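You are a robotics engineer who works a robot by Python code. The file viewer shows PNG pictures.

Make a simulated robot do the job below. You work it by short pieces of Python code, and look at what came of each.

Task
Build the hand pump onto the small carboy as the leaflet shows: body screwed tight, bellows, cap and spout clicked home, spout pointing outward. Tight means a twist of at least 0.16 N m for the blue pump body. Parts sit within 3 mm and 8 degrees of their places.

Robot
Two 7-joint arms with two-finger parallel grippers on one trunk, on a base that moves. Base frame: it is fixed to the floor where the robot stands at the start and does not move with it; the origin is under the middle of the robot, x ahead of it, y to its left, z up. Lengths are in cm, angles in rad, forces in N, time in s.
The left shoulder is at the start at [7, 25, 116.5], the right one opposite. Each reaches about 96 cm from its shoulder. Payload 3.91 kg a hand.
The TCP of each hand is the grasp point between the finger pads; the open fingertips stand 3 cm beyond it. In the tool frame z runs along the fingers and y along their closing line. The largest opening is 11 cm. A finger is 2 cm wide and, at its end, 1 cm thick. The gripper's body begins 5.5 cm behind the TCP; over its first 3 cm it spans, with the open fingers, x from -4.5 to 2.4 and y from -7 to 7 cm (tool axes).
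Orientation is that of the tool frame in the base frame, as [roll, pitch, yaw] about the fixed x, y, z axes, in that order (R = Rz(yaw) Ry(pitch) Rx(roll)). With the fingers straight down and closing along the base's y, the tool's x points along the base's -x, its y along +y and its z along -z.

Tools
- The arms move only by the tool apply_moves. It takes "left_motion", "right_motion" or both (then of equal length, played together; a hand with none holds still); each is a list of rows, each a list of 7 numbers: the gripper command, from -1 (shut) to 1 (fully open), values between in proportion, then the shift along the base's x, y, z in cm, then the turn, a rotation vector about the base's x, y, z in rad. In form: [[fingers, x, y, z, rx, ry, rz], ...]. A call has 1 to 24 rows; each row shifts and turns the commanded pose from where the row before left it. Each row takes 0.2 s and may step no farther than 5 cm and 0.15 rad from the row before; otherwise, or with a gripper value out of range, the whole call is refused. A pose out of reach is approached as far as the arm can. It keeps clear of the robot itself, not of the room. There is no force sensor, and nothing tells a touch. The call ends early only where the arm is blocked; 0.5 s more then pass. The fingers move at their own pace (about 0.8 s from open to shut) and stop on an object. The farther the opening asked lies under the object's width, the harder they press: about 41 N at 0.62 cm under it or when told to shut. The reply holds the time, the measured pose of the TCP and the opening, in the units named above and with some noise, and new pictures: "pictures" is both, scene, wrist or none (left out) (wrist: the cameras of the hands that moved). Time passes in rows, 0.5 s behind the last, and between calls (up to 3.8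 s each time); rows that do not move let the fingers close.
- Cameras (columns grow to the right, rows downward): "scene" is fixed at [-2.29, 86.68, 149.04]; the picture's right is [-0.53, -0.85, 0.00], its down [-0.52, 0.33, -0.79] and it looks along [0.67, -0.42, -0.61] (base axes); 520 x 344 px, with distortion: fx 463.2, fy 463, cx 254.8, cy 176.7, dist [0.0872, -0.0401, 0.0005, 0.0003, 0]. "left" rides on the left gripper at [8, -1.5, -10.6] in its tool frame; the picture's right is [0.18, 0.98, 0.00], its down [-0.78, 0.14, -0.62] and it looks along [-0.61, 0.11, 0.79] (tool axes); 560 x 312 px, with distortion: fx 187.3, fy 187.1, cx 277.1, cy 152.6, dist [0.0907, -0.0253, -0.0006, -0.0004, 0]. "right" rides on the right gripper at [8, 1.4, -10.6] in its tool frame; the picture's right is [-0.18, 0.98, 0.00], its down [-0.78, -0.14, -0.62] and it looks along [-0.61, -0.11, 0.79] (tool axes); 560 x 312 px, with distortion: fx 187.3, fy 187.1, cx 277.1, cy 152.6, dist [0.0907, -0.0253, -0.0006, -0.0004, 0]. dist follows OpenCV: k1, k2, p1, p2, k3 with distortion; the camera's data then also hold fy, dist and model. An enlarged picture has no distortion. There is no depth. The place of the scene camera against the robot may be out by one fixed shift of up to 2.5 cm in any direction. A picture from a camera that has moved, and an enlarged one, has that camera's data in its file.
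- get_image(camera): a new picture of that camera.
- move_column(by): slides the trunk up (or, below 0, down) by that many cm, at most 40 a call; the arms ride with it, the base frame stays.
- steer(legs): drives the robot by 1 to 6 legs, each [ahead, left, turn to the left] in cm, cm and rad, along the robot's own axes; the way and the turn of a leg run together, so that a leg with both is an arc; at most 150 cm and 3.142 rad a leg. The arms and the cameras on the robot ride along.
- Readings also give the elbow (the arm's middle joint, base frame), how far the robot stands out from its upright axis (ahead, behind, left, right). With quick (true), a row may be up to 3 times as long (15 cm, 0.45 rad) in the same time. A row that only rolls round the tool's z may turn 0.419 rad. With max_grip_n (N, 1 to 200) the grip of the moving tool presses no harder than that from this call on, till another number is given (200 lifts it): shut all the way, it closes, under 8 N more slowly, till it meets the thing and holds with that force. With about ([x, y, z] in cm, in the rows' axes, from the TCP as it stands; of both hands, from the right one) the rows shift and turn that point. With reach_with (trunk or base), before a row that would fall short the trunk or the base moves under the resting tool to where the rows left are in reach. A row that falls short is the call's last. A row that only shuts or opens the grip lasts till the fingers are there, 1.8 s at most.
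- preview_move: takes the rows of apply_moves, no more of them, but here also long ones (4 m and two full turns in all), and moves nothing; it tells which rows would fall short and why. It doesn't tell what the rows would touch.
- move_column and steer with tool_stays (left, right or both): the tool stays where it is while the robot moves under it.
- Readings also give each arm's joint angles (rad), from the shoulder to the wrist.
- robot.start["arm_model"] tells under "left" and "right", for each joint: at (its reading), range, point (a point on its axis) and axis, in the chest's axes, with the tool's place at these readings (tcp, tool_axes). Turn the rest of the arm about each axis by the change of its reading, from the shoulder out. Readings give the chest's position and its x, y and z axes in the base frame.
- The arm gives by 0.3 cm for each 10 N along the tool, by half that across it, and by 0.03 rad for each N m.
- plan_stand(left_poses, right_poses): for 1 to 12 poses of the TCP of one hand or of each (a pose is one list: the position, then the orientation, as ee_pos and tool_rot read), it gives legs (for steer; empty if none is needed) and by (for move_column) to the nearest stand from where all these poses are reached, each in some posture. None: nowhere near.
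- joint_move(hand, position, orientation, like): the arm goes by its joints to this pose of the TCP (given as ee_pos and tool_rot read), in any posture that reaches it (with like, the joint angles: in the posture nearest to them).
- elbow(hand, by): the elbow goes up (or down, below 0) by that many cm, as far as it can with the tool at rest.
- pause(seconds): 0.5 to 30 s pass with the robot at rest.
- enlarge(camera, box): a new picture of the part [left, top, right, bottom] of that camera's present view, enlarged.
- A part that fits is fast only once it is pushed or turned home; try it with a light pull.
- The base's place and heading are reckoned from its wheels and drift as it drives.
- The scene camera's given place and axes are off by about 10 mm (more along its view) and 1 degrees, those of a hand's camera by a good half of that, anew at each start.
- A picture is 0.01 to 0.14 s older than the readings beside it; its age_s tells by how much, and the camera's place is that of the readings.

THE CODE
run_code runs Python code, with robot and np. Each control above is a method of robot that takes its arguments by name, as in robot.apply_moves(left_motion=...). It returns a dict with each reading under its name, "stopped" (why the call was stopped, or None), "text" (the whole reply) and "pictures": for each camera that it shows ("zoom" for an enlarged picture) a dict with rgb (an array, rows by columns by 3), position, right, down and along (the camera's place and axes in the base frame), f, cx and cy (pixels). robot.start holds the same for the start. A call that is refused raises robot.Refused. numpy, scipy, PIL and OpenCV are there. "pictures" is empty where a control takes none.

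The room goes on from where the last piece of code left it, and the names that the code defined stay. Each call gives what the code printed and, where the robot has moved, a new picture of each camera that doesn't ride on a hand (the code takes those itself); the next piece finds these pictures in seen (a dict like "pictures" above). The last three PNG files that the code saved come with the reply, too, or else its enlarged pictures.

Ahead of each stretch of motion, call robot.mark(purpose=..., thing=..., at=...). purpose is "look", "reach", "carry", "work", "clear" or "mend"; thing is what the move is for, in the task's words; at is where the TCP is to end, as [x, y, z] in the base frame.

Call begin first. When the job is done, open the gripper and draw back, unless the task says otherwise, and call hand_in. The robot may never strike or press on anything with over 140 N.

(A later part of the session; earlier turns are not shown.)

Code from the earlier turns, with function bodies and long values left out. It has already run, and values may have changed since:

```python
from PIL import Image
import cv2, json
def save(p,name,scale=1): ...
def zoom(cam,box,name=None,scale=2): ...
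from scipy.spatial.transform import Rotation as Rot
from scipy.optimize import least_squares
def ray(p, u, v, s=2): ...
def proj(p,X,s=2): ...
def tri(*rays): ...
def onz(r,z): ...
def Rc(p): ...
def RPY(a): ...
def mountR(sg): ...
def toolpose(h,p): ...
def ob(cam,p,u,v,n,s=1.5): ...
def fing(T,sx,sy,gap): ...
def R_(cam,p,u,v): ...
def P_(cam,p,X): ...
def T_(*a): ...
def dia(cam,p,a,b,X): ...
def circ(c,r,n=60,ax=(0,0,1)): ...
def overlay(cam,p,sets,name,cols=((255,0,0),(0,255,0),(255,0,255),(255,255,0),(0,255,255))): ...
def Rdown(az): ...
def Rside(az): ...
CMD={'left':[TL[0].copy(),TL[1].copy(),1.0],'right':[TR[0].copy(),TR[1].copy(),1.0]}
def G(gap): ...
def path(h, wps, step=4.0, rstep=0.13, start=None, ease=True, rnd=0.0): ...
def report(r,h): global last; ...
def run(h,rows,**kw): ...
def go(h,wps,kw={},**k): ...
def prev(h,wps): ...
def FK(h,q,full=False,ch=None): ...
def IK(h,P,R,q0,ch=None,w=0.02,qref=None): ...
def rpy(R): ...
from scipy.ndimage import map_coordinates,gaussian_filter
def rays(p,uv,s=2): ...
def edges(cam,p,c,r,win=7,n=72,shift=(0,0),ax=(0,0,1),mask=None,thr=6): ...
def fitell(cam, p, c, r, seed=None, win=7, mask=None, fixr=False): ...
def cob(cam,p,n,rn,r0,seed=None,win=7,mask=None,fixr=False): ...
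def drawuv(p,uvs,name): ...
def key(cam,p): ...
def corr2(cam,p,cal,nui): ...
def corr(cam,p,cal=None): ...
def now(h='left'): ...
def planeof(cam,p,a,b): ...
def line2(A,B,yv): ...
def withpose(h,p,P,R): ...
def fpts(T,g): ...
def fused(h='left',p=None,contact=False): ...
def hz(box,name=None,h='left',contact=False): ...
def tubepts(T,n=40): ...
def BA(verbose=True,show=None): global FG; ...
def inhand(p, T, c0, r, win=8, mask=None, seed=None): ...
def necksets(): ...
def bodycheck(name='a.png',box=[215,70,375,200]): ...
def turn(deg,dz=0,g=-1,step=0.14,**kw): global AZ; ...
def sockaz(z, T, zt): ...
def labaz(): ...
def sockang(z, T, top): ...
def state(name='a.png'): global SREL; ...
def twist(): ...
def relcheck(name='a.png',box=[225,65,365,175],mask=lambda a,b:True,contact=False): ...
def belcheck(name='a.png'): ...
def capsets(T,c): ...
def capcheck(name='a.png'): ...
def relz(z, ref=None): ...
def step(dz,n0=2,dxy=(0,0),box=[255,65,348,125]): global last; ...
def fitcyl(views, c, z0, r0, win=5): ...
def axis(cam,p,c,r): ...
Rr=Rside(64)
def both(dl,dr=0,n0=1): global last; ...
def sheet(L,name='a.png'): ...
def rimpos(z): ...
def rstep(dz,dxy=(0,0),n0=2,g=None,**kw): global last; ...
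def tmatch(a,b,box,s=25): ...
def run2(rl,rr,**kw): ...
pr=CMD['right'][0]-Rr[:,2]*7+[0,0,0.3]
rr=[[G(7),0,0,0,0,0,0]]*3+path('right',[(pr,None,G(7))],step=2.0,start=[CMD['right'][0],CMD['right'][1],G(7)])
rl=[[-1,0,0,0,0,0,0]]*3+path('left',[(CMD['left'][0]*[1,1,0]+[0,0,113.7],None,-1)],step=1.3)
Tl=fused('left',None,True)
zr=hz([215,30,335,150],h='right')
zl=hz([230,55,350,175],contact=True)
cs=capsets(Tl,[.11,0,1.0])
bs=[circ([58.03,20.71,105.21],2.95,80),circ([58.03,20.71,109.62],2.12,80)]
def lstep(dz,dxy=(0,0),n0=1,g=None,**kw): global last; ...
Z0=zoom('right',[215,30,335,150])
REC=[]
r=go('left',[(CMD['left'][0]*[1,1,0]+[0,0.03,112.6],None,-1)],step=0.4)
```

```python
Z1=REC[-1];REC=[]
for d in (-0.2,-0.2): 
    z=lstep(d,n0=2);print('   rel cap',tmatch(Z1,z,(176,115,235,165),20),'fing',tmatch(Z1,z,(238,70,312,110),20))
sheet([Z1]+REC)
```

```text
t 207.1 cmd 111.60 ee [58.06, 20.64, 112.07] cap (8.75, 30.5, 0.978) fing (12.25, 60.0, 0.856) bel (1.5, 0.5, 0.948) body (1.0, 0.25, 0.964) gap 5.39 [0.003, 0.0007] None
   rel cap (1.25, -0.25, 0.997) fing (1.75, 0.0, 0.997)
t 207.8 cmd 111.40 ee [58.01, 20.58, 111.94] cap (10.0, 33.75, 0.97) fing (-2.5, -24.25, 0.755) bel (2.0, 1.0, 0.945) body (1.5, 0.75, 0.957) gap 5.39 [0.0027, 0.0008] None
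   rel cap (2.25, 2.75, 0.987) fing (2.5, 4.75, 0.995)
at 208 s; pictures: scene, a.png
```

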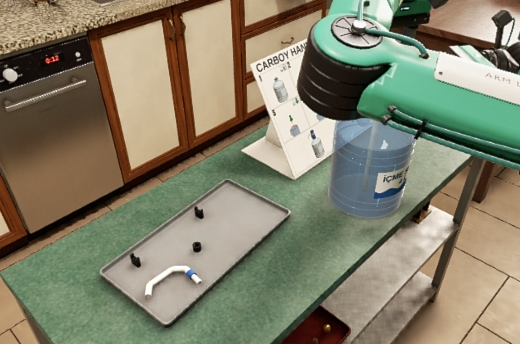

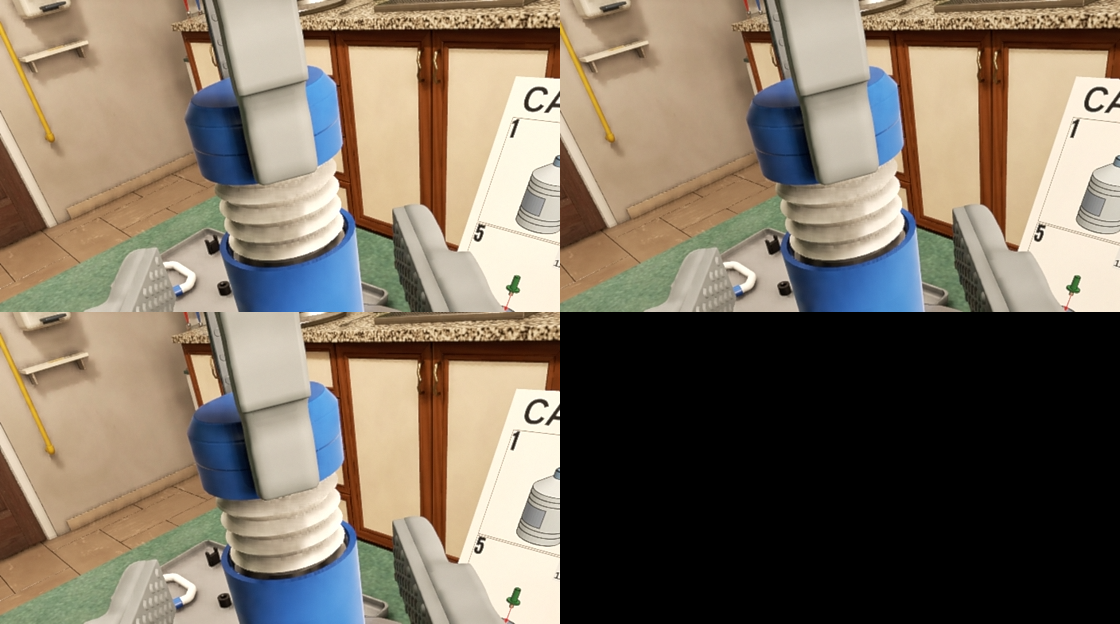

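```python
Z1=REC[-1];REC=[]
def rel(z): print('   rel cap',tmatch(Z1,z,(178,118,237,168),20),'capR',tmatch(Z1,z,(318,85,350,150),20),'fing',tmatch(Z1,z,(240,75,314,115),25),'bel',tmatch(Z1,z,(225,215,330,258),12),'body',tmatch(Z1,z,(215,255,365,290),12))
rel(lstep(-0.15,n0=2))
rel(lstep(+0.65,n0=2))
rel(lstep(0,n0=5,max_grip_n=1))
robot.mark(purpose='work',thing='cap',at=[58.14,20.52,112.6])
rel(lstep(0.35,n0=2))
rel(lstep(0.35,n0=2))
sheet([Z1]+REC)
```

```text
t 208.5 cmd 111.25 ee [58.02, 20.58, 111.94] cap (10.0, 33.5, 0.971) fing (-2.25, -24.25, 0.751) bel (2.0, 0.75, 0.941) body (1.5, 0.5, 0.958) gap 5.39 [0.0026, 0.0008] None
   rel cap (0.0, -0.25, 0.998) capR (0.0, -0.25, 0.999) fing (0.0, -0.25, 0.998) bel (0.0, -0.25, 0.996) body (0.0, -0.25, 0.998)
t 209.2 cmd 111.90 ee [58.03, 20.58, 111.94] cap (9.0, 34.0, 0.971) fing (-4.25, -25.0, 0.769) bel (1.0, 1.25, 0.944) body (0.75, 1.0, 0.962) gap 5.39 [0.0036, 0.0011] None
   rel cap (-1.0, 0.25, 0.997) capR (-0.75, 0.25, 0.989) fing (-1.0, 0.0, 0.998) bel (-1.0, 0.25, 0.989) body (-0.75, 0.25, 0.99)
t 210.5 cmd 111.90 ee [58.05, 20.57, 111.93] cap (9.0, 33.0, 0.973) fing (-2.5, -24.5, 0.761) bel (1.25, 1.0, 0.937) body (1.0, 0.75, 0.956) gap 5.48 [0.0036, 0.0011] None
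   rel cap (-0.75, 0.0, 0.996) capR (-0.25, 0.0, 0.991) fing (0.0, -0.25, 0.997) bel (-0.75, 0.0, 0.995) body (-0.5, 0.0, 0.994)
t 211.4 cmd 112.25 ee [58.13, 20.58, 112.2] cap (7.0, 28.5, 0.983) fing (11.0, 55.75, 0.972) bel (-0.75, -4.5, 0.835) body (-0.5, -4.25, 0.725) gap 5.48 [0.0039, 0.0009] None
   rel cap (-3.75, -7.75, 0.986) capR (-1.75, -7.5, 0.98) fing (-2.0, -11.75, 0.991) bel (-2.75, -5.5, 0.893) body (0.0, 4.25, 0.807)
t 212.1 cmd 112.60 ee [58.15, 20.6, 112.48] cap (4.75, 21.75, 0.989) fing (8.5, 44.0, 0.982) bel (1.75, 6.5, 0.943) body (1.5, 6.0, 0.856) gap 5.48 [0.0039, 0.0008] None
   rel cap (-6.75, -16.75, 0.979) capR (-2.75, -16.5, 0.97) fing (-4.0, -23.75, 0.975) bel (-0.25, 5.5, 0.942) body (0.0, 5.25, 0.869)
at 212 s; pictures: scene, a.png
```

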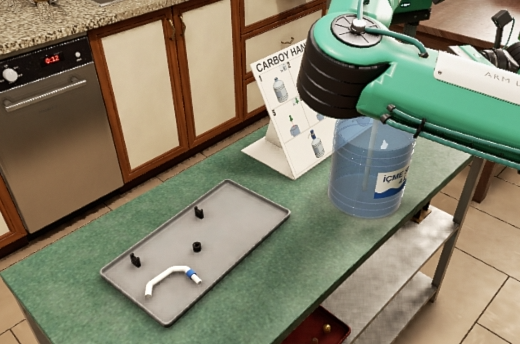

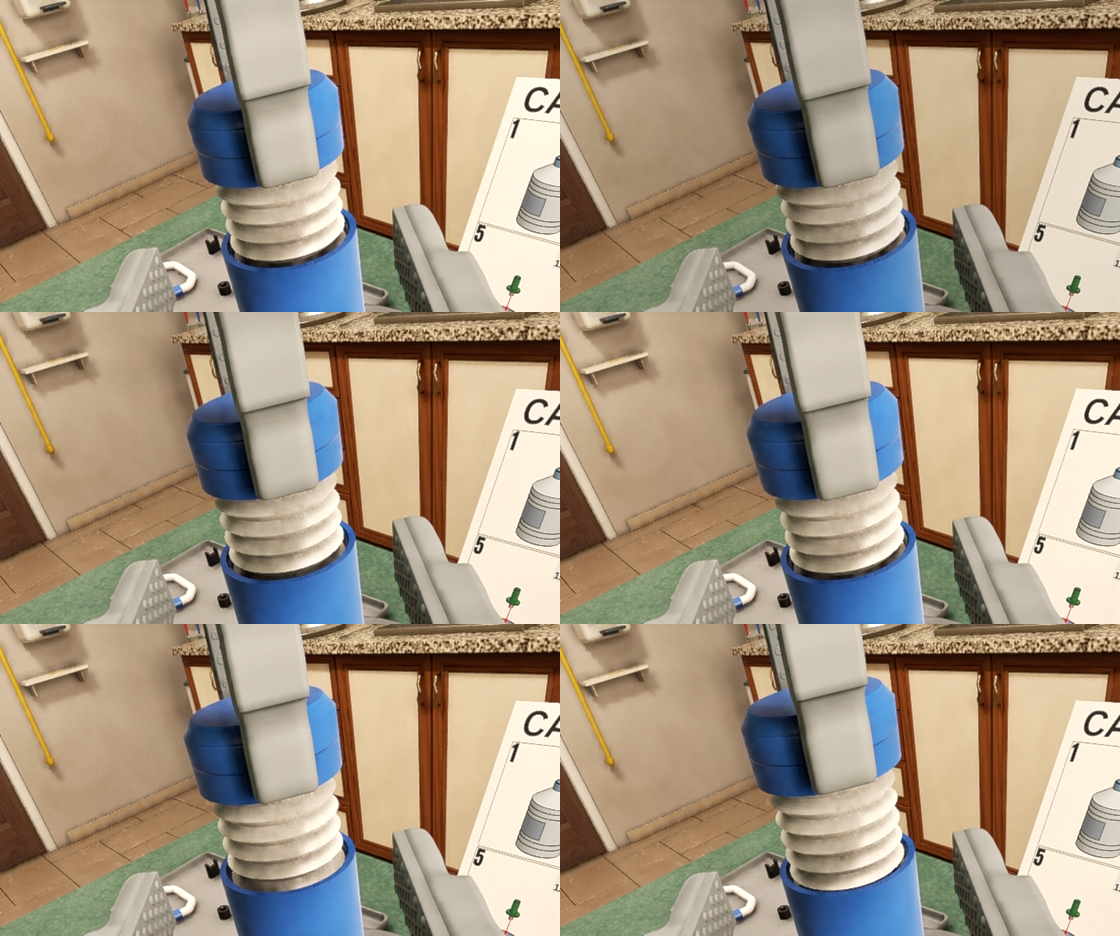

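```python
robot.mark(purpose='mend',thing='bellows',at=[58.12,20.42,115.8])
r=robot.apply_moves(left_motion=[[-1,0,0,0,0,0,0]]*2,max_grip_n=20,pictures='none')
r=go('left',[([58.12,20.42,115.8],None,-1)],step=0.9)
z=hz([225,55,335,150],'a.png',h='right')
z2=hz([240,85,333,137],'b.png',h='right')
z3=zoom('right',[365,125,545,240],'c.png')
```

```text
t 214.2 stop None left pos [ 58.14  20.53 115.59] err [ 0.02  0.11 -0.21] roterr [-0.001  0.004  0.001] gap 5.44 q [1.895, 0.719, -1.531, 1.688, 1.848, -1.791, 0.745] elb [36.76, 49.85, 126.55]
   campose err [-0.003  0.172 -0.115] [-0.002  0.005  0.002]
at 214 s; pictures: scene, a.png, b.png, c.png
```

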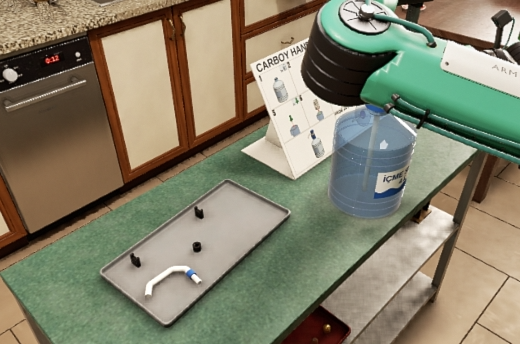

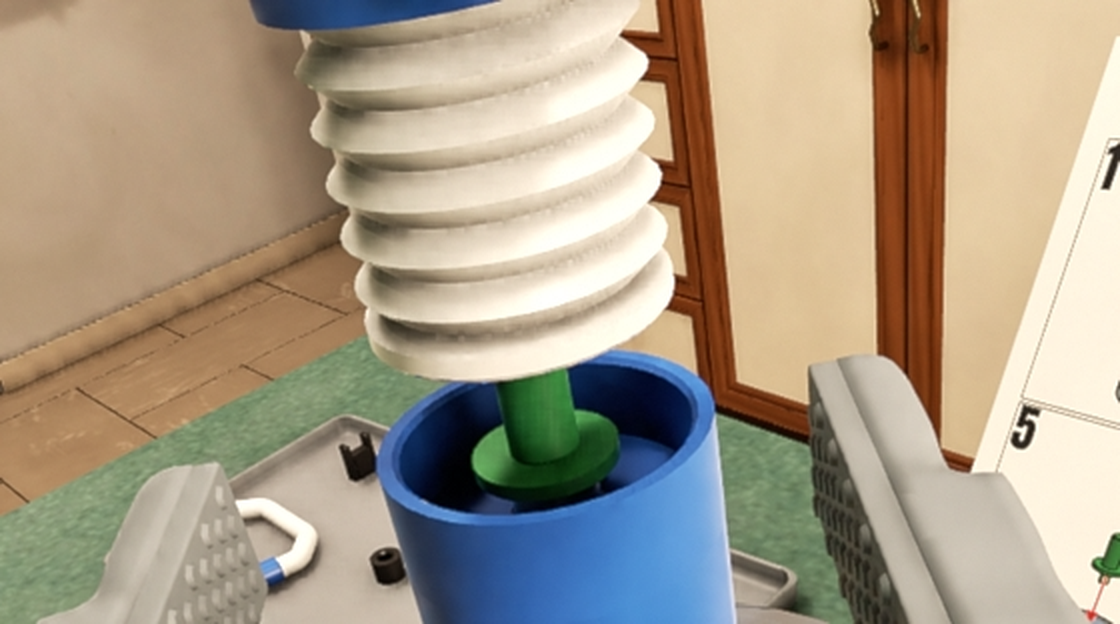

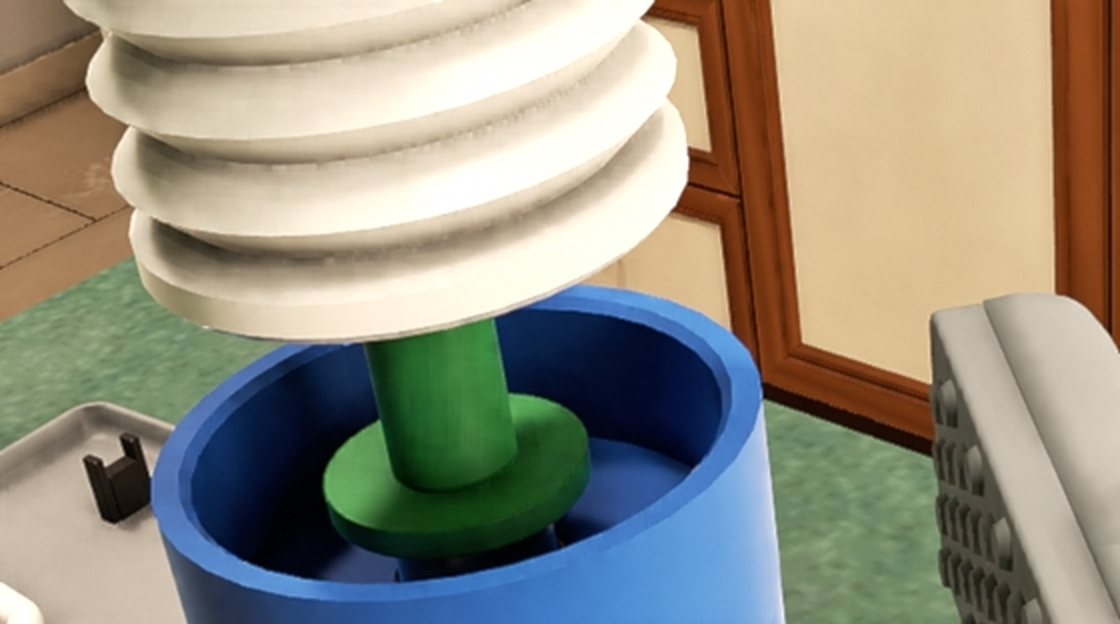

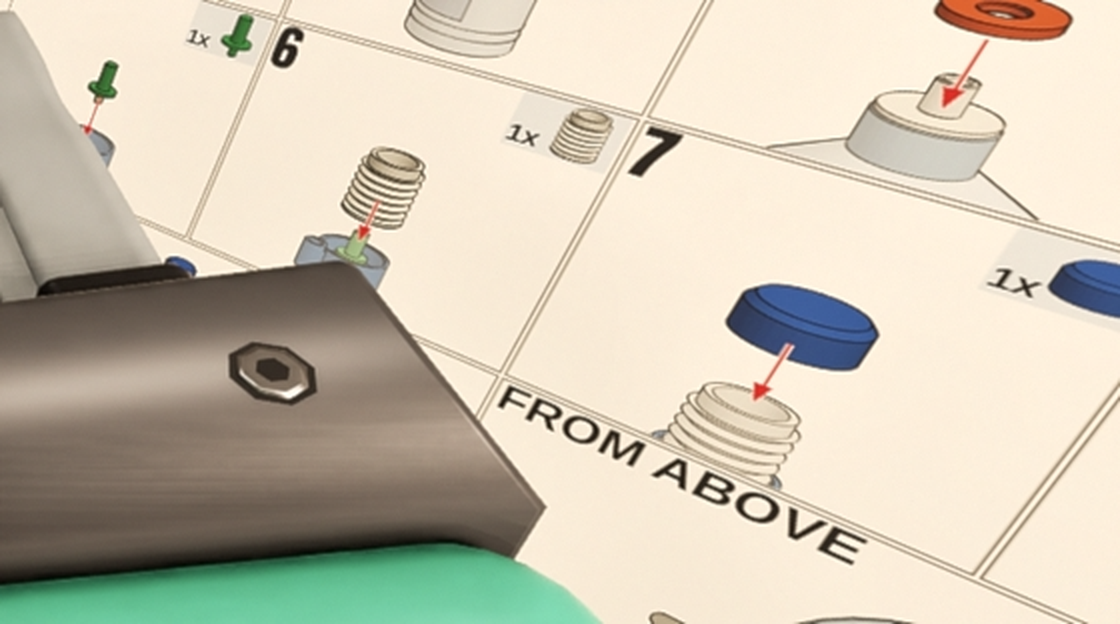

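```python
print(last['right_ee_pos'],fused('right',None,True)[0],fused('left',None,True)[0])
z2=hz([240,85,333,137],h='right',contact=True)
c,rr_,uv=fitell('right',z2,[58.03,20.71,105.21],2.56,win=8,mask=lambda a,b:not(350<a<600 and b<400));print('bore',c,rr_,len(uv))
# full 3D fit: centre xyz with known radii (bore 2.56 / outer 2.95)
def fit3(cam,p,c,r,win=8,mask=None,fix=()):
    c=np.array(c,float)
    for w in (win,4,3):
        uv=edges(cam,p,c,r,w,n=120,mask=mask)
        def f(x):
            q=P_(cam,p,circ(x[:3],x[3],720));d=np.linalg.norm(uv[:,None]-q[None],axis=2).min(1)
            return np.r_[d,[(x[i]-v)*1e3 for i,v in fix]]
        s=least_squares(f,np.r_[c,r],loss='cauchy',f_scale=1.0,diff_step=1e-5);c=s.x[:3];r=s.x[3]
    return c,r,len(uv),np.median(s.fun)
overlay('right',z2,[circ(c,rr_,90),circ([c[0],c[1],103.61],rr_,90),circ([c[0],c[1],103.41],rr_,90),circ([58.14,20.66,107.26],2.45,90),circ([58.14,20.66,107.56],2.45,90)],'a.png')
```

```text
[54.36, 12.84, 107.62] [ 54.353  12.834 107.61 ] [ 58.136  20.542 115.613]
bore [ 58.032  20.608 105.21 ] 2.5499747502092105 46
at 214 s; pictures: a.png
```

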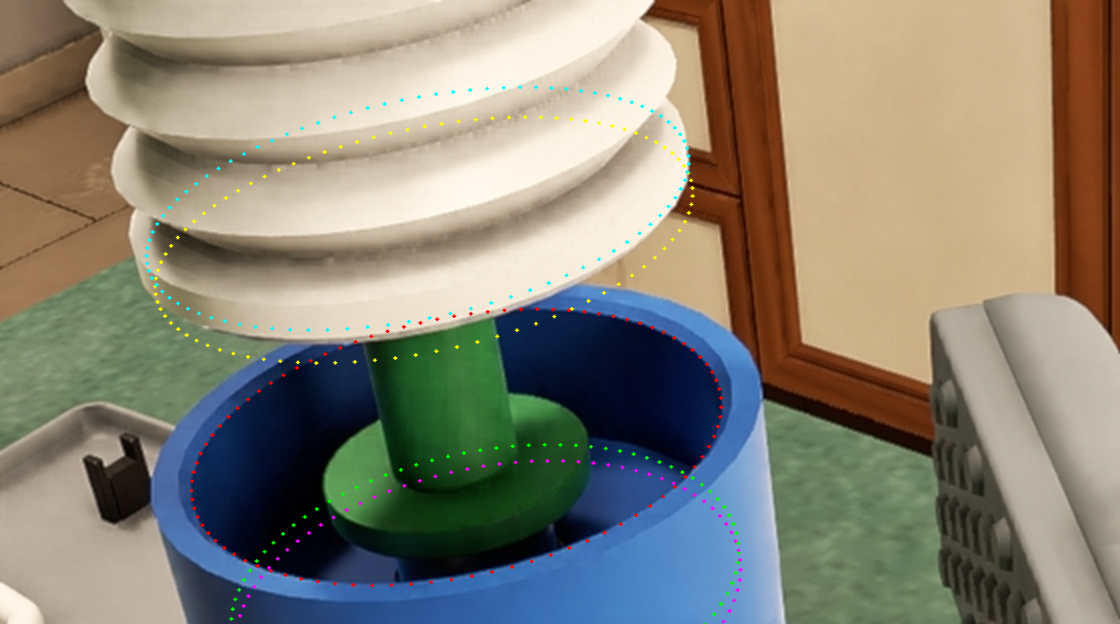

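```python
Tr=fused('right',None,True)
def prof(p,c,R,z0,z1,dang=(0,)):
    q=corr('right',p);d=q['position'][:2]-np.array(c[:2]);a0=np.arctan2(d[1],d[0])
    zs=np.arange(z0,z1,0.01);img=p['rgb'].astype(float);out=0
    for da in dang:
        X=np.c_[np.full(len(zs),c[0]+R*np.cos(a0+da)),np.full(len(zs),c[1]+R*np.sin(a0+da)),zs]
        uv=(P_('right',p,X)+.5)/2-.5
        out=out+np.stack([map_coordinates(img[...,k],[uv[:,1],uv[:,0]],order=1) for k in range(3)],1)/len(dang)
    return zs,out
zse=withpose('right',REC[1],*Tr); znow=hz([215,30,335,150],h='right',contact=True)
import matplotlib;matplotlib.use('Agg')
```

```text
Traceback (most recent call last):
  File "code122", line 11, in <module>
    import matplotlib;matplotlib.use('Agg')
    ^^^^^^^^^^^^^^^^^
ModuleNotFoundError: No module named 'matplotlib'
at 214 s; pictures: 559_zoom.png
```

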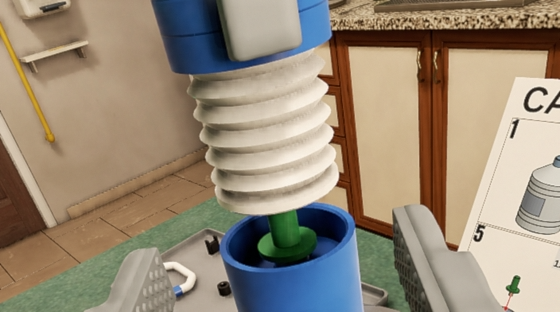

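```python
def unwrap(p,c,R,z0,z1,da=1.3,s=80):
    q=corr('right',p);d=q['position'][:2]-np.array(c[:2]);a0=np.arctan2(d[1],d[0])
    zs=np.arange(z1,z0,-1/s);an=a0+np.arange(-da,da,1/(s*R))
    A,Z=np.meshgrid(an,zs);X=np.c_[c[0]+R*np.cos(A.ravel()),c[1]+R*np.sin(A.ravel()),Z.ravel()]
    uv=((P_('right',p,X)+.5)/2-.5).astype(np.float32)
    im=cv2.remap(p['rgb'],uv[:,0].reshape(A.shape),uv[:,1].reshape(A.shape),cv2.INTER_CUBIC).copy()
    for zz in np.arange(np.ceil(z0*2)/2,z1,0.5):
        y=int(round((z1-zz)*s))
        for x in range(0,im.shape[1],40): cv2.line(im,(x,y),(x+8,y),(255,0,0),1)
        cv2.putText(im,'%.1f'%zz,(2,y-2),0,0.4,(255,0,0),1)
    return im
cb=[58.032,20.608]
A=unwrap(zse,cb,2.5,103.0,110.0);B=unwrap(znow,[58.07,20.62],2.5,103.0+3.66,110.0+3.66)
Image.fromarray(np.hstack([A[:min(len(A),len(B))],B[:min(len(A),len(B))]])).save('a.png')
```

```text
at 214 s; pictures: a.png
```

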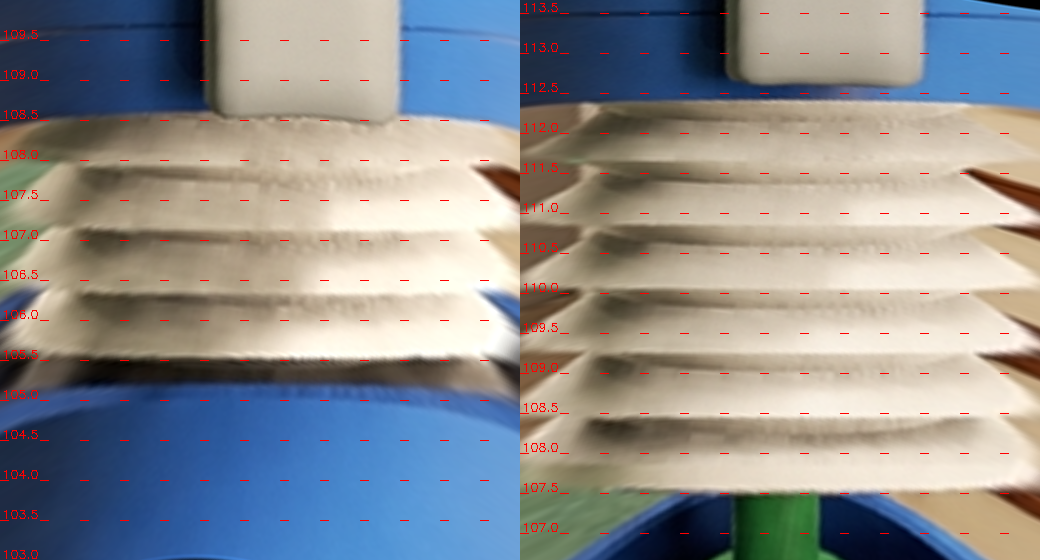

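```python
BX=[240,85,333,137]
def ribz(z):
    z=withpose('right',z,*Tr)
    # bore/outer rim first, then the lowest free rib
    q=corr('right',z);out=[]
    zs,pr=prof(z,cb,2.5,104.7,108.3,np.linspace(-.5,.5,21));b=pr[:,2]-pr[:,0];L=pr.mean(1)
    zs2,pr2=prof(z,cb,2.95,104.9,105.6,np.linspace(-.6,.6,21));b2=pr2[:,2]-pr2[:,0];g=-np.gradient(gaussian_filter(b2,2));i=np.argmax(g);w=np.maximum(g-.6*g[i],0)*(abs(zs2-zs2[i])<.1);rim=w@zs2/w.sum()
    g=np.gradient(gaussian_filter(L,2));res=[]
    for i in range(5,len(zs)-5):
        if zs[i]>105.45 and g[i]==g[max(0,i-35):i+35].max() and g[i]>0.6:
            w=np.maximum(g-.6*g[i],0)*(abs(zs-zs[i])<.08);res.append(w@zs/w.sum())
    return rim,np.array(res)
def mstep(dz,dxy=(0,0),n0=2,**kw):
    g=CMD['left'][2]
    r=robot.apply_moves(left_motion=[[g,dxy[0],dxy[1],dz,0,0,0]]+[[g,0,0,0,0,0,0]]*n0,pictures='none',**kw)
    CMD['left'][0]=CMD['left'][0]+[dxy[0],dxy[1],dz]
    global last;last=r
    z=zoom('right',BX);REC.append(z);rim,rb=ribz(z)
    print('t',r['t'],'cmd %.2f'%CMD['left'][0][2],'ee',r['left_ee_pos'],'rim %.3f'%rim,'ribs-rim',(rb-rim).round(3),'gap',r['left_finger_gap'],r['chest axes'][2][:2],r['stopped']);return z
rim,rb=ribz(zse);print('seated',rim,rb-rim)
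REC=[]
robot.mark(purpose='mend',thing='bellows',at=[58.12,20.42,111.8])
r=go('left',[([58.12,20.42,112.6],None,-1)],step=0.5)
for d in (-0.15,-0.15,-0.12,-0.12): mstep(d)
sheet(REC)
```

```text
seated 105.50149627332058 [0.024 0.821 1.616 2.405]
t 216.4 stop None left pos [ 58.2   20.57 112.53] err [ 0.08  0.15 -0.07] roterr [-0.001  0.004  0.001] gap 5.44 q [1.847, 0.735, -1.543, 1.726, 1.808, -1.749, 0.756] elb [36.8, 50.12, 124.67]
   campose err [ 0.002  0.044 -0.102] [-0.001  0.004  0.002]
t 217.3 cmd 112.45 ee [58.06, 20.6, 112.38] rim 105.517 ribs-rim [0.438 1.225 2.02  2.716] gap 5.44 [0.0039, 0.0009] None
t 218.0 cmd 112.30 ee [58.14, 20.61, 112.23] rim 105.510 ribs-rim [0.293 1.083 1.878 2.578] gap 5.44 [0.004, 0.001] None
t 218.7 cmd 112.18 ee [58.01, 20.62, 112.03] rim 105.515 ribs-rim [0.166 0.947 1.757 2.452] gap 5.44 [0.004, 0.001] None
t 219.4 cmd 112.06 ee [58.03, 20.62, 112.17] rim 105.510 ribs-rim [0.089 0.867 1.674 2.384] gap 5.44 [0.0038, 0.001] None
at 219 s; pictures: scene, a.png
```

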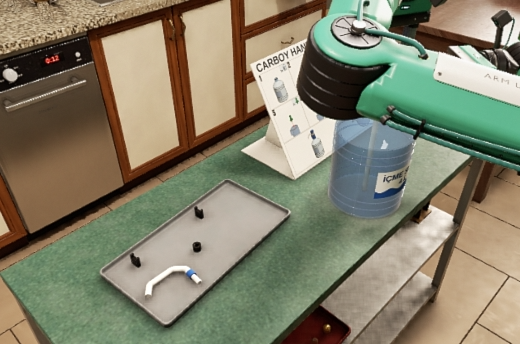

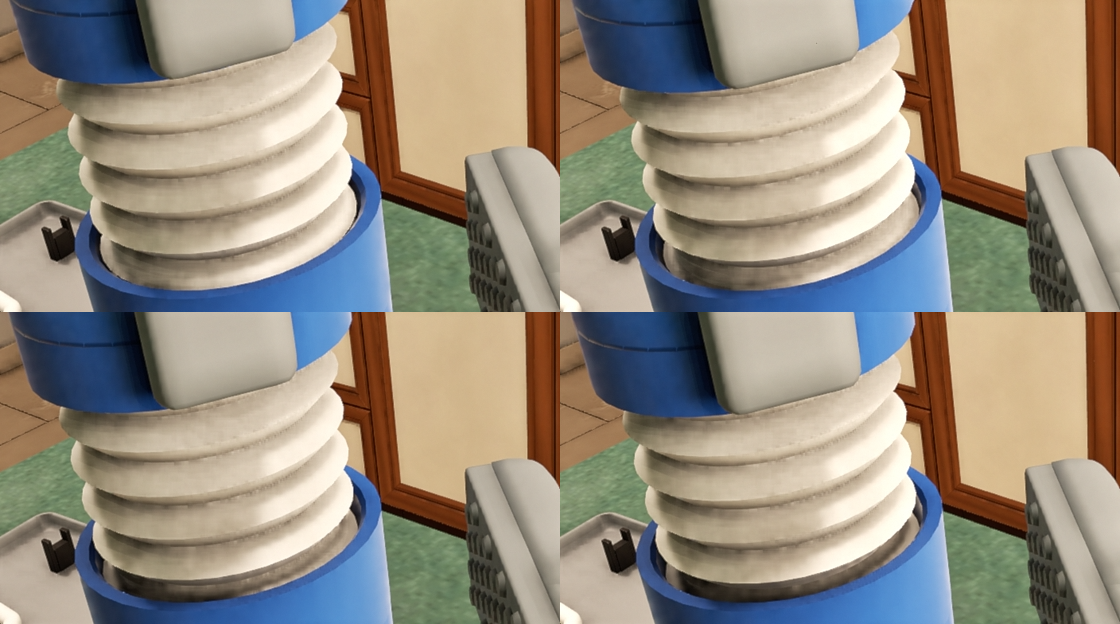

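```python
REC=[]
for d in (-0.12,-0.12,-0.12,-0.12): mstep(d)
sheet(REC)
```

```text
t 220.3 cmd 111.94 ee [58.03, 20.63, 112.15] rim 105.520 ribs-rim [0.083 0.854 1.661 2.373] gap 5.44 [0.0037, 0.001] None
t 220.9 cmd 111.82 ee [58.07, 20.54, 111.75] rim 105.526 ribs-rim [-0.044  0.731  1.531  2.249] gap 5.43 [0.0035, 0.0007] None
t 221.6 cmd 111.70 ee [58.07, 20.53, 111.75] rim 105.507 ribs-rim [-0.042  0.73   1.549  2.256] gap 5.44 [0.0033, 0.0009] None
t 222.3 cmd 111.58 ee [58.08, 20.53, 111.75] rim 105.513 ribs-rim [-0.042  0.726  1.542  2.257] gap 5.43 [0.0029, 0.0007] None
at 222 s; pictures: scene, a.png
```

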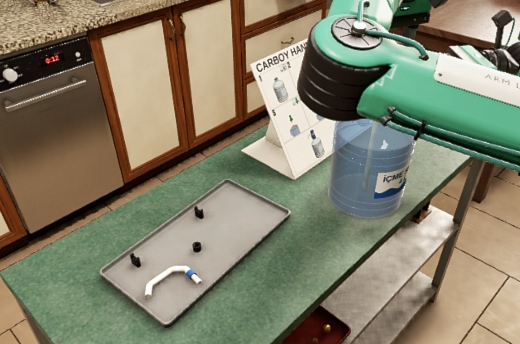

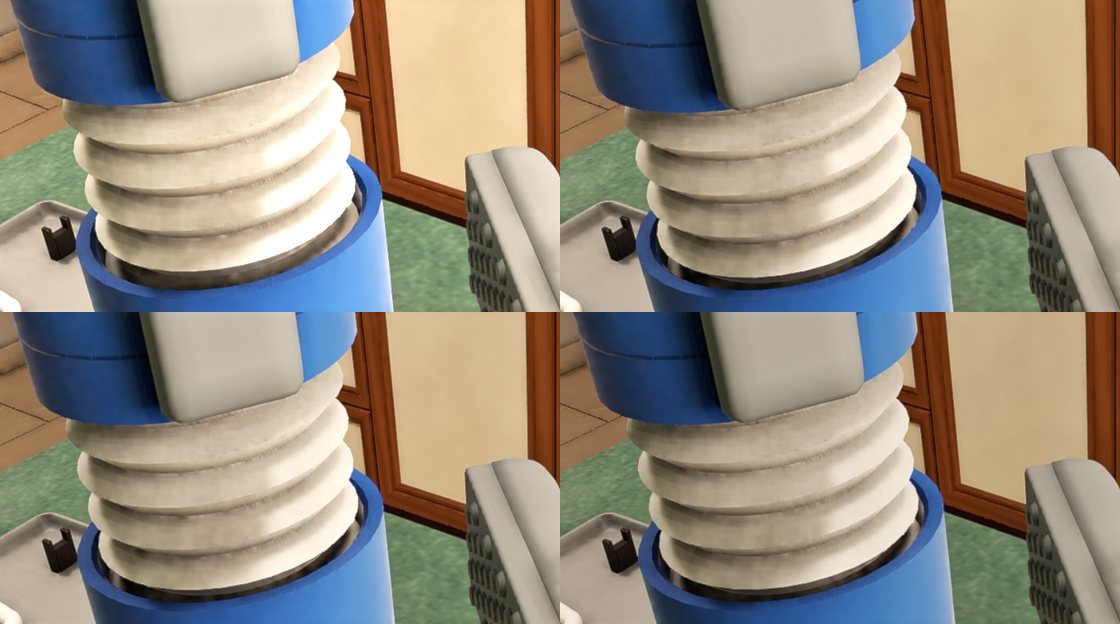

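```python
zn=[zoom('right',[215,30,335,150]) for i in range(3)]
for z in zn: rim,rb=ribz(z);print('now',round(rim,3),(rb-rim).round(3))
for nm,z in (('Z0 bellows only',Z0),('Z1 cap clicked',Z1),('unloaded',zse)): rim,rb=ribz(z);print(nm,round(rim,3),(rb-rim).round(3))
for z in (Z0,Z1,zse):
    print('bel',tmatch(z,zn[0],(235,205,325,250),8),'belL',tmatch(z,zn[0],(212,195,240,235),8),'belR',tmatch(z,zn[0],(322,180,350,210),8),'body',tmatch(z,zn[0],(215,268,365,300),8),'rimL',tmatch(z,zn[0],(215,250,245,285),8))
Image.fromarray(np.hstack([cv2.resize(z['rgb'][160:300,200:380],None,fx=3,fy=3,interpolation=cv2.INTER_CUBIC) for z in (Z0,zn[0])])).save('a.png')
Image.fromarray(np.hstack([cv2.resize(z['rgb'][160:300,200:380],None,fx=3,fy=3,interpolation=cv2.INTER_CUBIC) for z in (Z1,zn[0])])).save('b.png')
```

```text
now 105.526 [-0.056  0.745  1.545  2.34 ]
now 105.526 [-0.056  0.746  1.546  2.34 ]
now 105.525 [-0.057  0.745  1.545  2.34 ]
Z0 bellows only 105.545 [0.047 0.843 1.637 2.431]
Z1 cap clicked 105.512 [0.024 0.817 1.614 2.404]
unloaded 105.501 [0.024 0.821 1.616 2.405]
bel (2.5, 2.25, 0.926) belL (2.0, 2.0, 0.813) belR (1.5, 1.0, 0.947) body (1.0, 0.25, 0.98) rimL (1.25, 0.25, 0.959)
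bel (0.25, 1.25, 0.988) belL (-0.25, 0.5, 0.955) belR (0.25, 0.5, 0.99) body (-0.25, 0.0, 0.997) rimL (-0.25, 0.25, 0.991)
bel (1.25, 1.0, 0.983) belL (1.0, 0.5, 0.945) belR (0.75, 0.25, 0.978) body (0.5, -0.25, 0.993) rimL (0.75, -0.25, 0.984)
at 222 s; pictures: a.png, b.png
```

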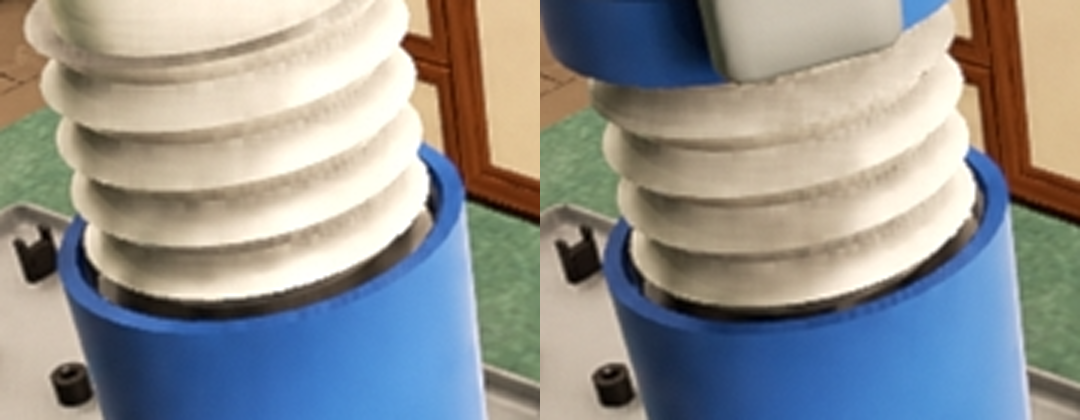

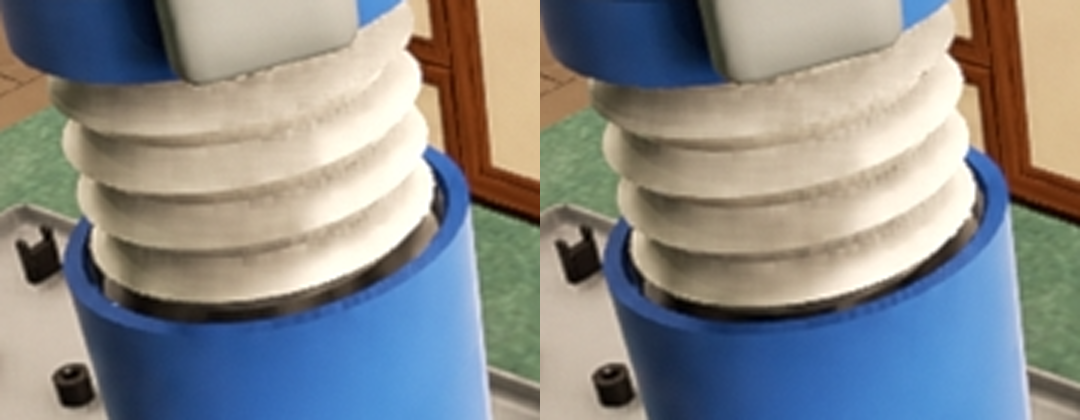

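```python
Zh=REC[-1];REC=[]
def rel(z): print('     cap',tmatch(Zh,z,(14,15,120,108),25),'fing',tmatch(Zh,z,(170,80,310,122),45),'rim',tmatch(Zh,z,(70,235,110,300),10))
robot.mark(purpose='work',thing='bellows',at=[58.12,20.38,112.3])
rel(mstep(0,n0=5,max_grip_n=1))
rel(mstep(0.2,(0,-0.04)))
rel(mstep(0.15))
sheet([Zh]+REC)
```

```text
t 223.6 cmd 111.58 ee [58.14, 20.57, 111.63] rim 105.509 ribs-rim [-0.045  0.727  1.47   2.241] gap 5.48 [0.0038, 0.0009] None
     cap (-4.25, 1.5, 0.975) fing (0.0, 19.25, 0.89) rim (-2.5, 1.75, 0.973)
t 224.3 cmd 111.78 ee [58.28, 20.53, 111.72] rim 105.520 ribs-rim [-0.012  0.758  1.561  2.283] gap 5.48 [0.004, 0.001] None
     cap (-3.25, -1.75, 0.985) fing (1.25, 15.5, 0.896) rim (-2.5, -0.25, 0.97)
t 225.2 cmd 111.93 ee [58.07, 20.42, 111.89] rim 105.510 ribs-rim [0.158 0.926 1.731 2.436] gap 5.48 [0.0039, 0.001] None
     cap (-6.25, -11.0, 0.94) fing (-0.25, 5.25, 0.901) rim (-2.5, -1.75, 0.915)
at 225 s; pictures: scene, a.png
```

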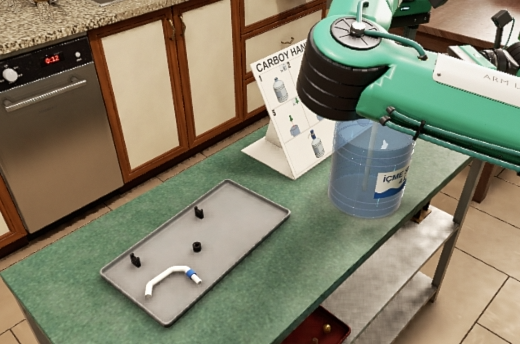

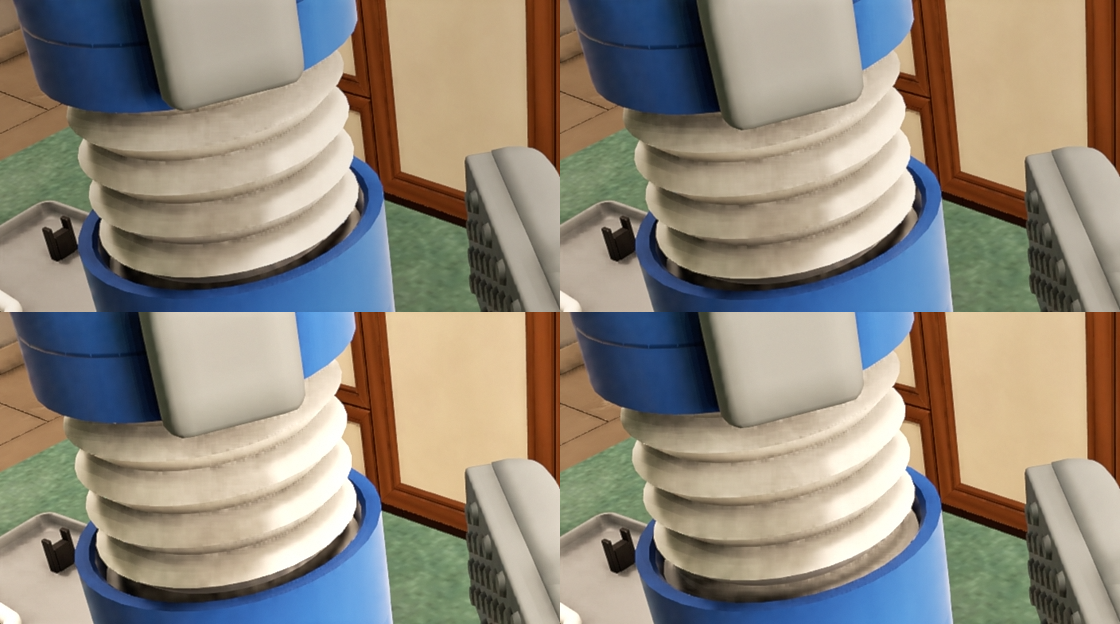

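```python
robot.mark(purpose='mend',thing='bellows',at=[58.12,20.42,110.6])
r=robot.apply_moves(left_motion=[[-1,0,0,0,0,0,0]]*2,max_grip_n=200,pictures='none')
r=go('left',[([58.12,20.42,115.7],None,-1)],step=1.2)
r=go('left',[([58.12,20.42,112.3],None,-1)],step=0.7)
REC=[]
for d in (-0.2,-0.2,-0.15,-0.15): rel(mstep(d))
sheet(REC)
```

```text
t 227.3 stop None left pos [ 58.2   20.73 115.63] err [ 0.08  0.31 -0.07] roterr [ 0.001  0.005 -0.003] gap 5.41 q [1.885, 0.721, -1.522, 1.691, 1.841, -1.792, 0.745] elb [36.85, 49.99, 126.37]
   campose err [ 0.076  0.088 -0.115] [-0.001  0.004 -0.003]
t 229.2 stop None left pos [ 58.08  20.58 112.17] err [-0.04  0.16 -0.13] roterr [ 0.001  0.005 -0.002] gap 5.41 q [1.833, 0.737, -1.536, 1.731, 1.798, -1.745, 0.756] elb [37.0, 50.42, 124.46]
   campose err [ 0.081  0.139 -0.019] [-0.001  0.001 -0.   ]
t 230.0 cmd 112.10 ee [58.06, 20.58, 111.89] rim 105.523 ribs-rim [0.31  1.084 1.88  2.584] gap 5.41 [0.0039, 0.0009] None
     cap (-7.25, -15.0, 0.854) fing (-4.5, -6.25, 0.906) rim (-2.25, 1.0, 0.888)
t 230.7 cmd 111.90 ee [58.07, 20.57, 111.79] rim 105.516 ribs-rim [0.155 0.926 1.727 2.434] gap 5.41 [0.0039, 0.0009] None
     cap (-6.0, -11.5, 0.94) fing (-0.5, 3.75, 0.907) rim (-2.5, -2.5, 0.911)
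t 231.4 cmd 111.75 ee [58.11, 20.6, 111.85] rim 105.520 ribs-rim [0.075 0.841 1.585 2.346] gap 5.41 [0.0037, 0.0007] None
     cap (-4.5, -5.25, 0.953) fing (-1.0, 9.25, 0.908) rim (-1.75, -0.75, 0.962)
t 232.1 cmd 111.60 ee [58.2, 20.58, 111.72] rim 105.523 ribs-rim [-0.003  0.766  1.567  2.28 ] gap 5.41 [0.0035, 0.0009] None
     cap (-2.0, -1.25, 0.986) fing (1.75, 13.75, 0.908) rim (-1.5, -0.25, 0.983)
at 232 s; pictures: scene, a.png
```

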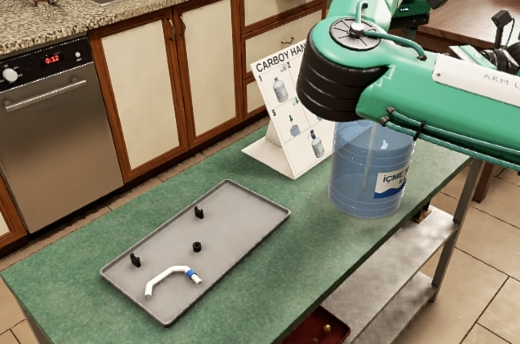

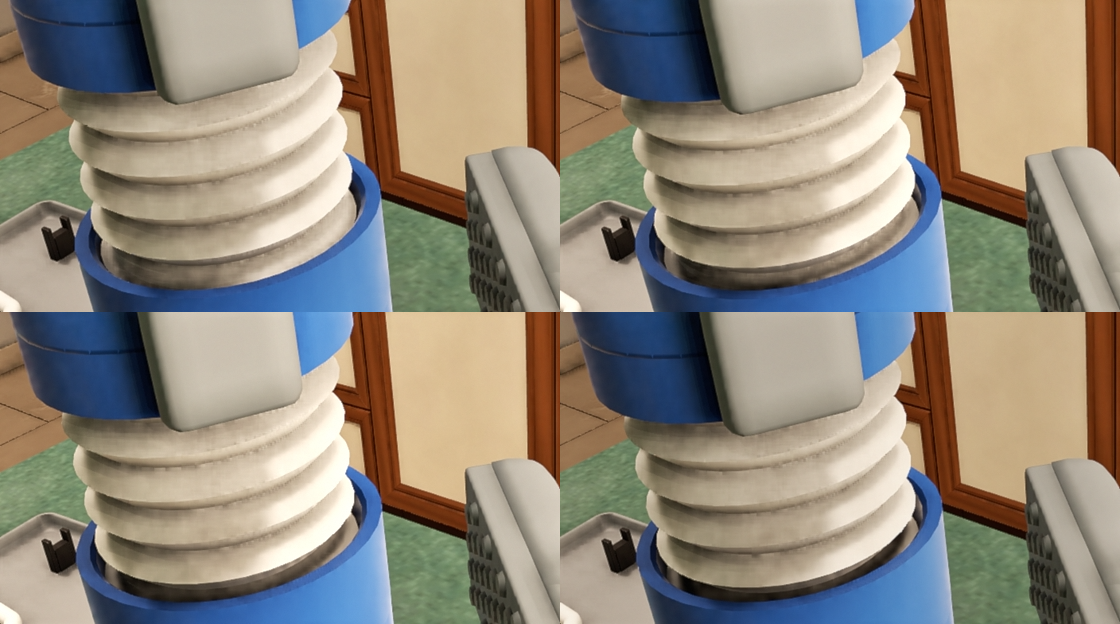

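```python
REC=[]
for d in (-0.3,-0.3,-0.3,-0.3,-0.2): rel(mstep(d))
sheet(REC)
```

```text
t 232.8 cmd 111.30 ee [58.15, 20.58, 111.72] rim 105.522 ribs-rim [-0.011  0.755  1.547  2.263] gap 5.41 [0.0033, 0.0008] None
     cap (-3.5, -0.25, 0.975) fing (-0.25, 14.75, 0.907) rim (-1.5, 0.5, 0.978)
t 233.5 cmd 111.00 ee [58.17, 20.6, 111.71] rim 105.520 ribs-rim [-0.006  0.76   1.566  2.28 ] gap 5.41 [0.0026, 0.0007] None
     cap (-0.25, -0.5, 0.99) fing (3.0, 13.5, 0.911) rim (0.25, -0.5, 0.993)
t 234.2 cmd 110.70 ee [58.16, 20.59, 111.7] rim 105.498 ribs-rim [-0.008  0.753  1.563  2.28 ] gap 5.41 [0.0021, 0.0008] None
     cap (0.5, 0.0, 0.993) fing (4.75, 15.25, 0.906) rim (1.25, -0.25, 0.985)
t 234.9 cmd 110.40 ee [58.15, 20.6, 111.68] rim 105.491 ribs-rim [-0.009  0.756  1.558  2.283] gap 5.41 [0.0017, 0.0007] None
     cap (1.5, 0.25, 0.988) fing (6.25, 17.25, 0.893) rim (2.0, -0.25, 0.971)
t 235.6 cmd 110.20 ee [58.17, 20.68, 111.64] rim 105.482 ribs-rim [-0.006  0.765  1.569  2.28   2.764] gap 5.41 [0.0014, 0.0006] None
     cap (2.75, 0.75, 0.982) fing (7.25, 18.75, 0.893) rim (2.75, 0.0, 0.962)
at 236 s; pictures: scene, a.png
```

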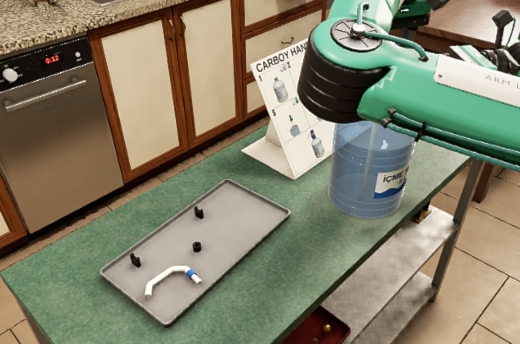

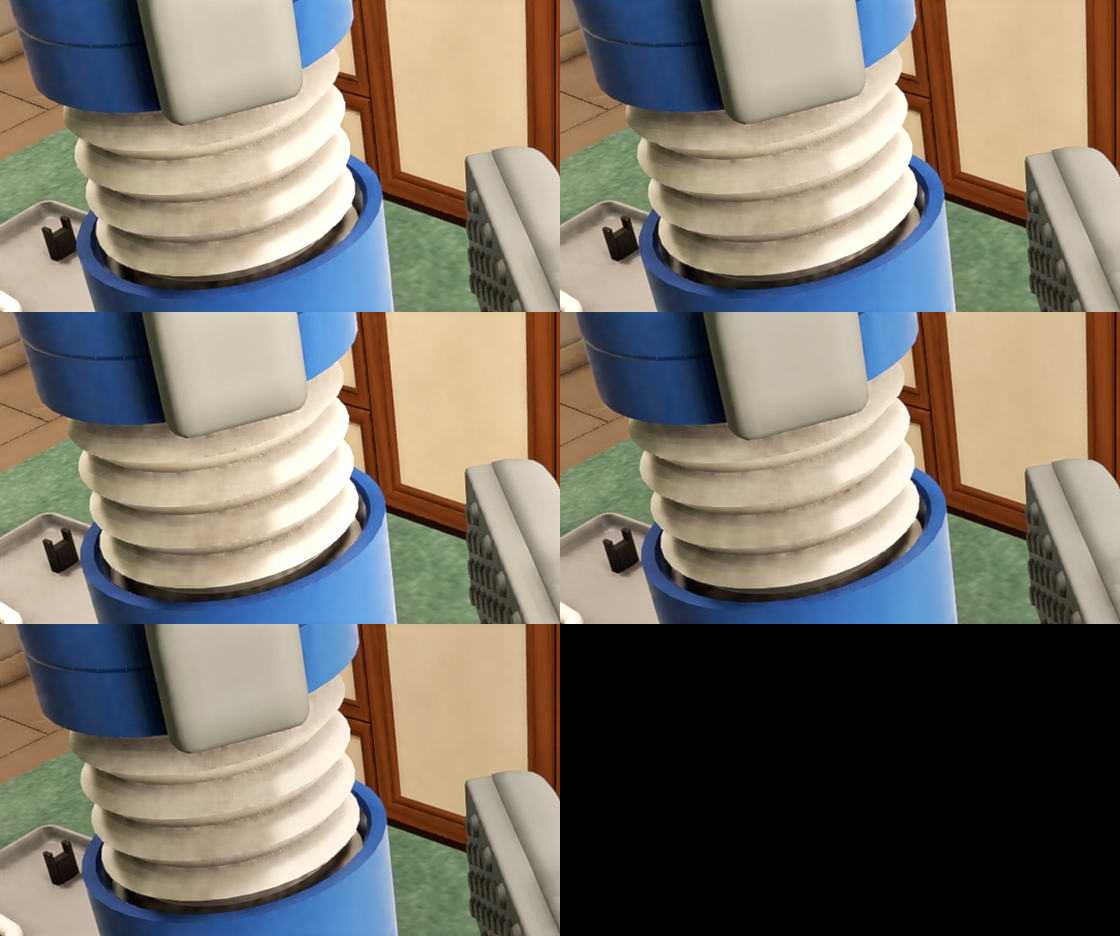

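```python
REC=[]
robot.mark(purpose='work',thing='bellows',at=[58.12,20.42,111.88])
r=go('left',[([58.12,20.42,111.5],None,-1)],step=0.5)
rel(mstep(0.15))
for d in (0.08,0.08,0.07):
    z=mstep(d);rel(z);rim,rb=ribz(z)
    if rb[0]-rim>0.06: break
sheet(REC)
```

```text
t 236.8 stop None left pos [ 58.22  20.67 111.66] err [0.1  0.25 0.16] roterr [0.002 0.004 0.001] gap 5.41 q [1.833, 0.738, -1.553, 1.735, 1.794, -1.73, 0.754] elb [37.22, 50.59, 124.77]
   campose err [0.079 0.009 0.142] [-0.001  0.002 -0.002]
t 237.5 cmd 111.65 ee [58.09, 20.54, 111.59] rim 105.494 ribs-rim [-0.038  0.709  1.491  2.257  2.751] gap 5.41 [0.0039, 0.0009] None
     cap (-1.25, 0.0, 0.989) fing (4.25, 19.25, 0.895) rim (-2.5, 1.0, 0.969)
t 238.2 cmd 111.73 ee [58.08, 20.54, 111.59] rim 105.493 ribs-rim [-0.04   0.711  1.543  2.257  2.752] gap 5.41 [0.0039, 0.0009] None
     cap (-0.5, 0.0, 0.992) fing (4.75, 19.25, 0.89) rim (-1.75, 0.25, 0.974)
t 238.9 cmd 111.81 ee [58.12, 20.53, 111.75] rim 105.500 ribs-rim [0.092 0.833 1.609 2.385] gap 5.41 [0.004, 0.001] None
     cap (-6.0, -7.0, 0.948) fing (-0.75, 11.5, 0.901) rim (-2.5, 0.25, 0.955)
at 239 s; pictures: scene, a.png
```

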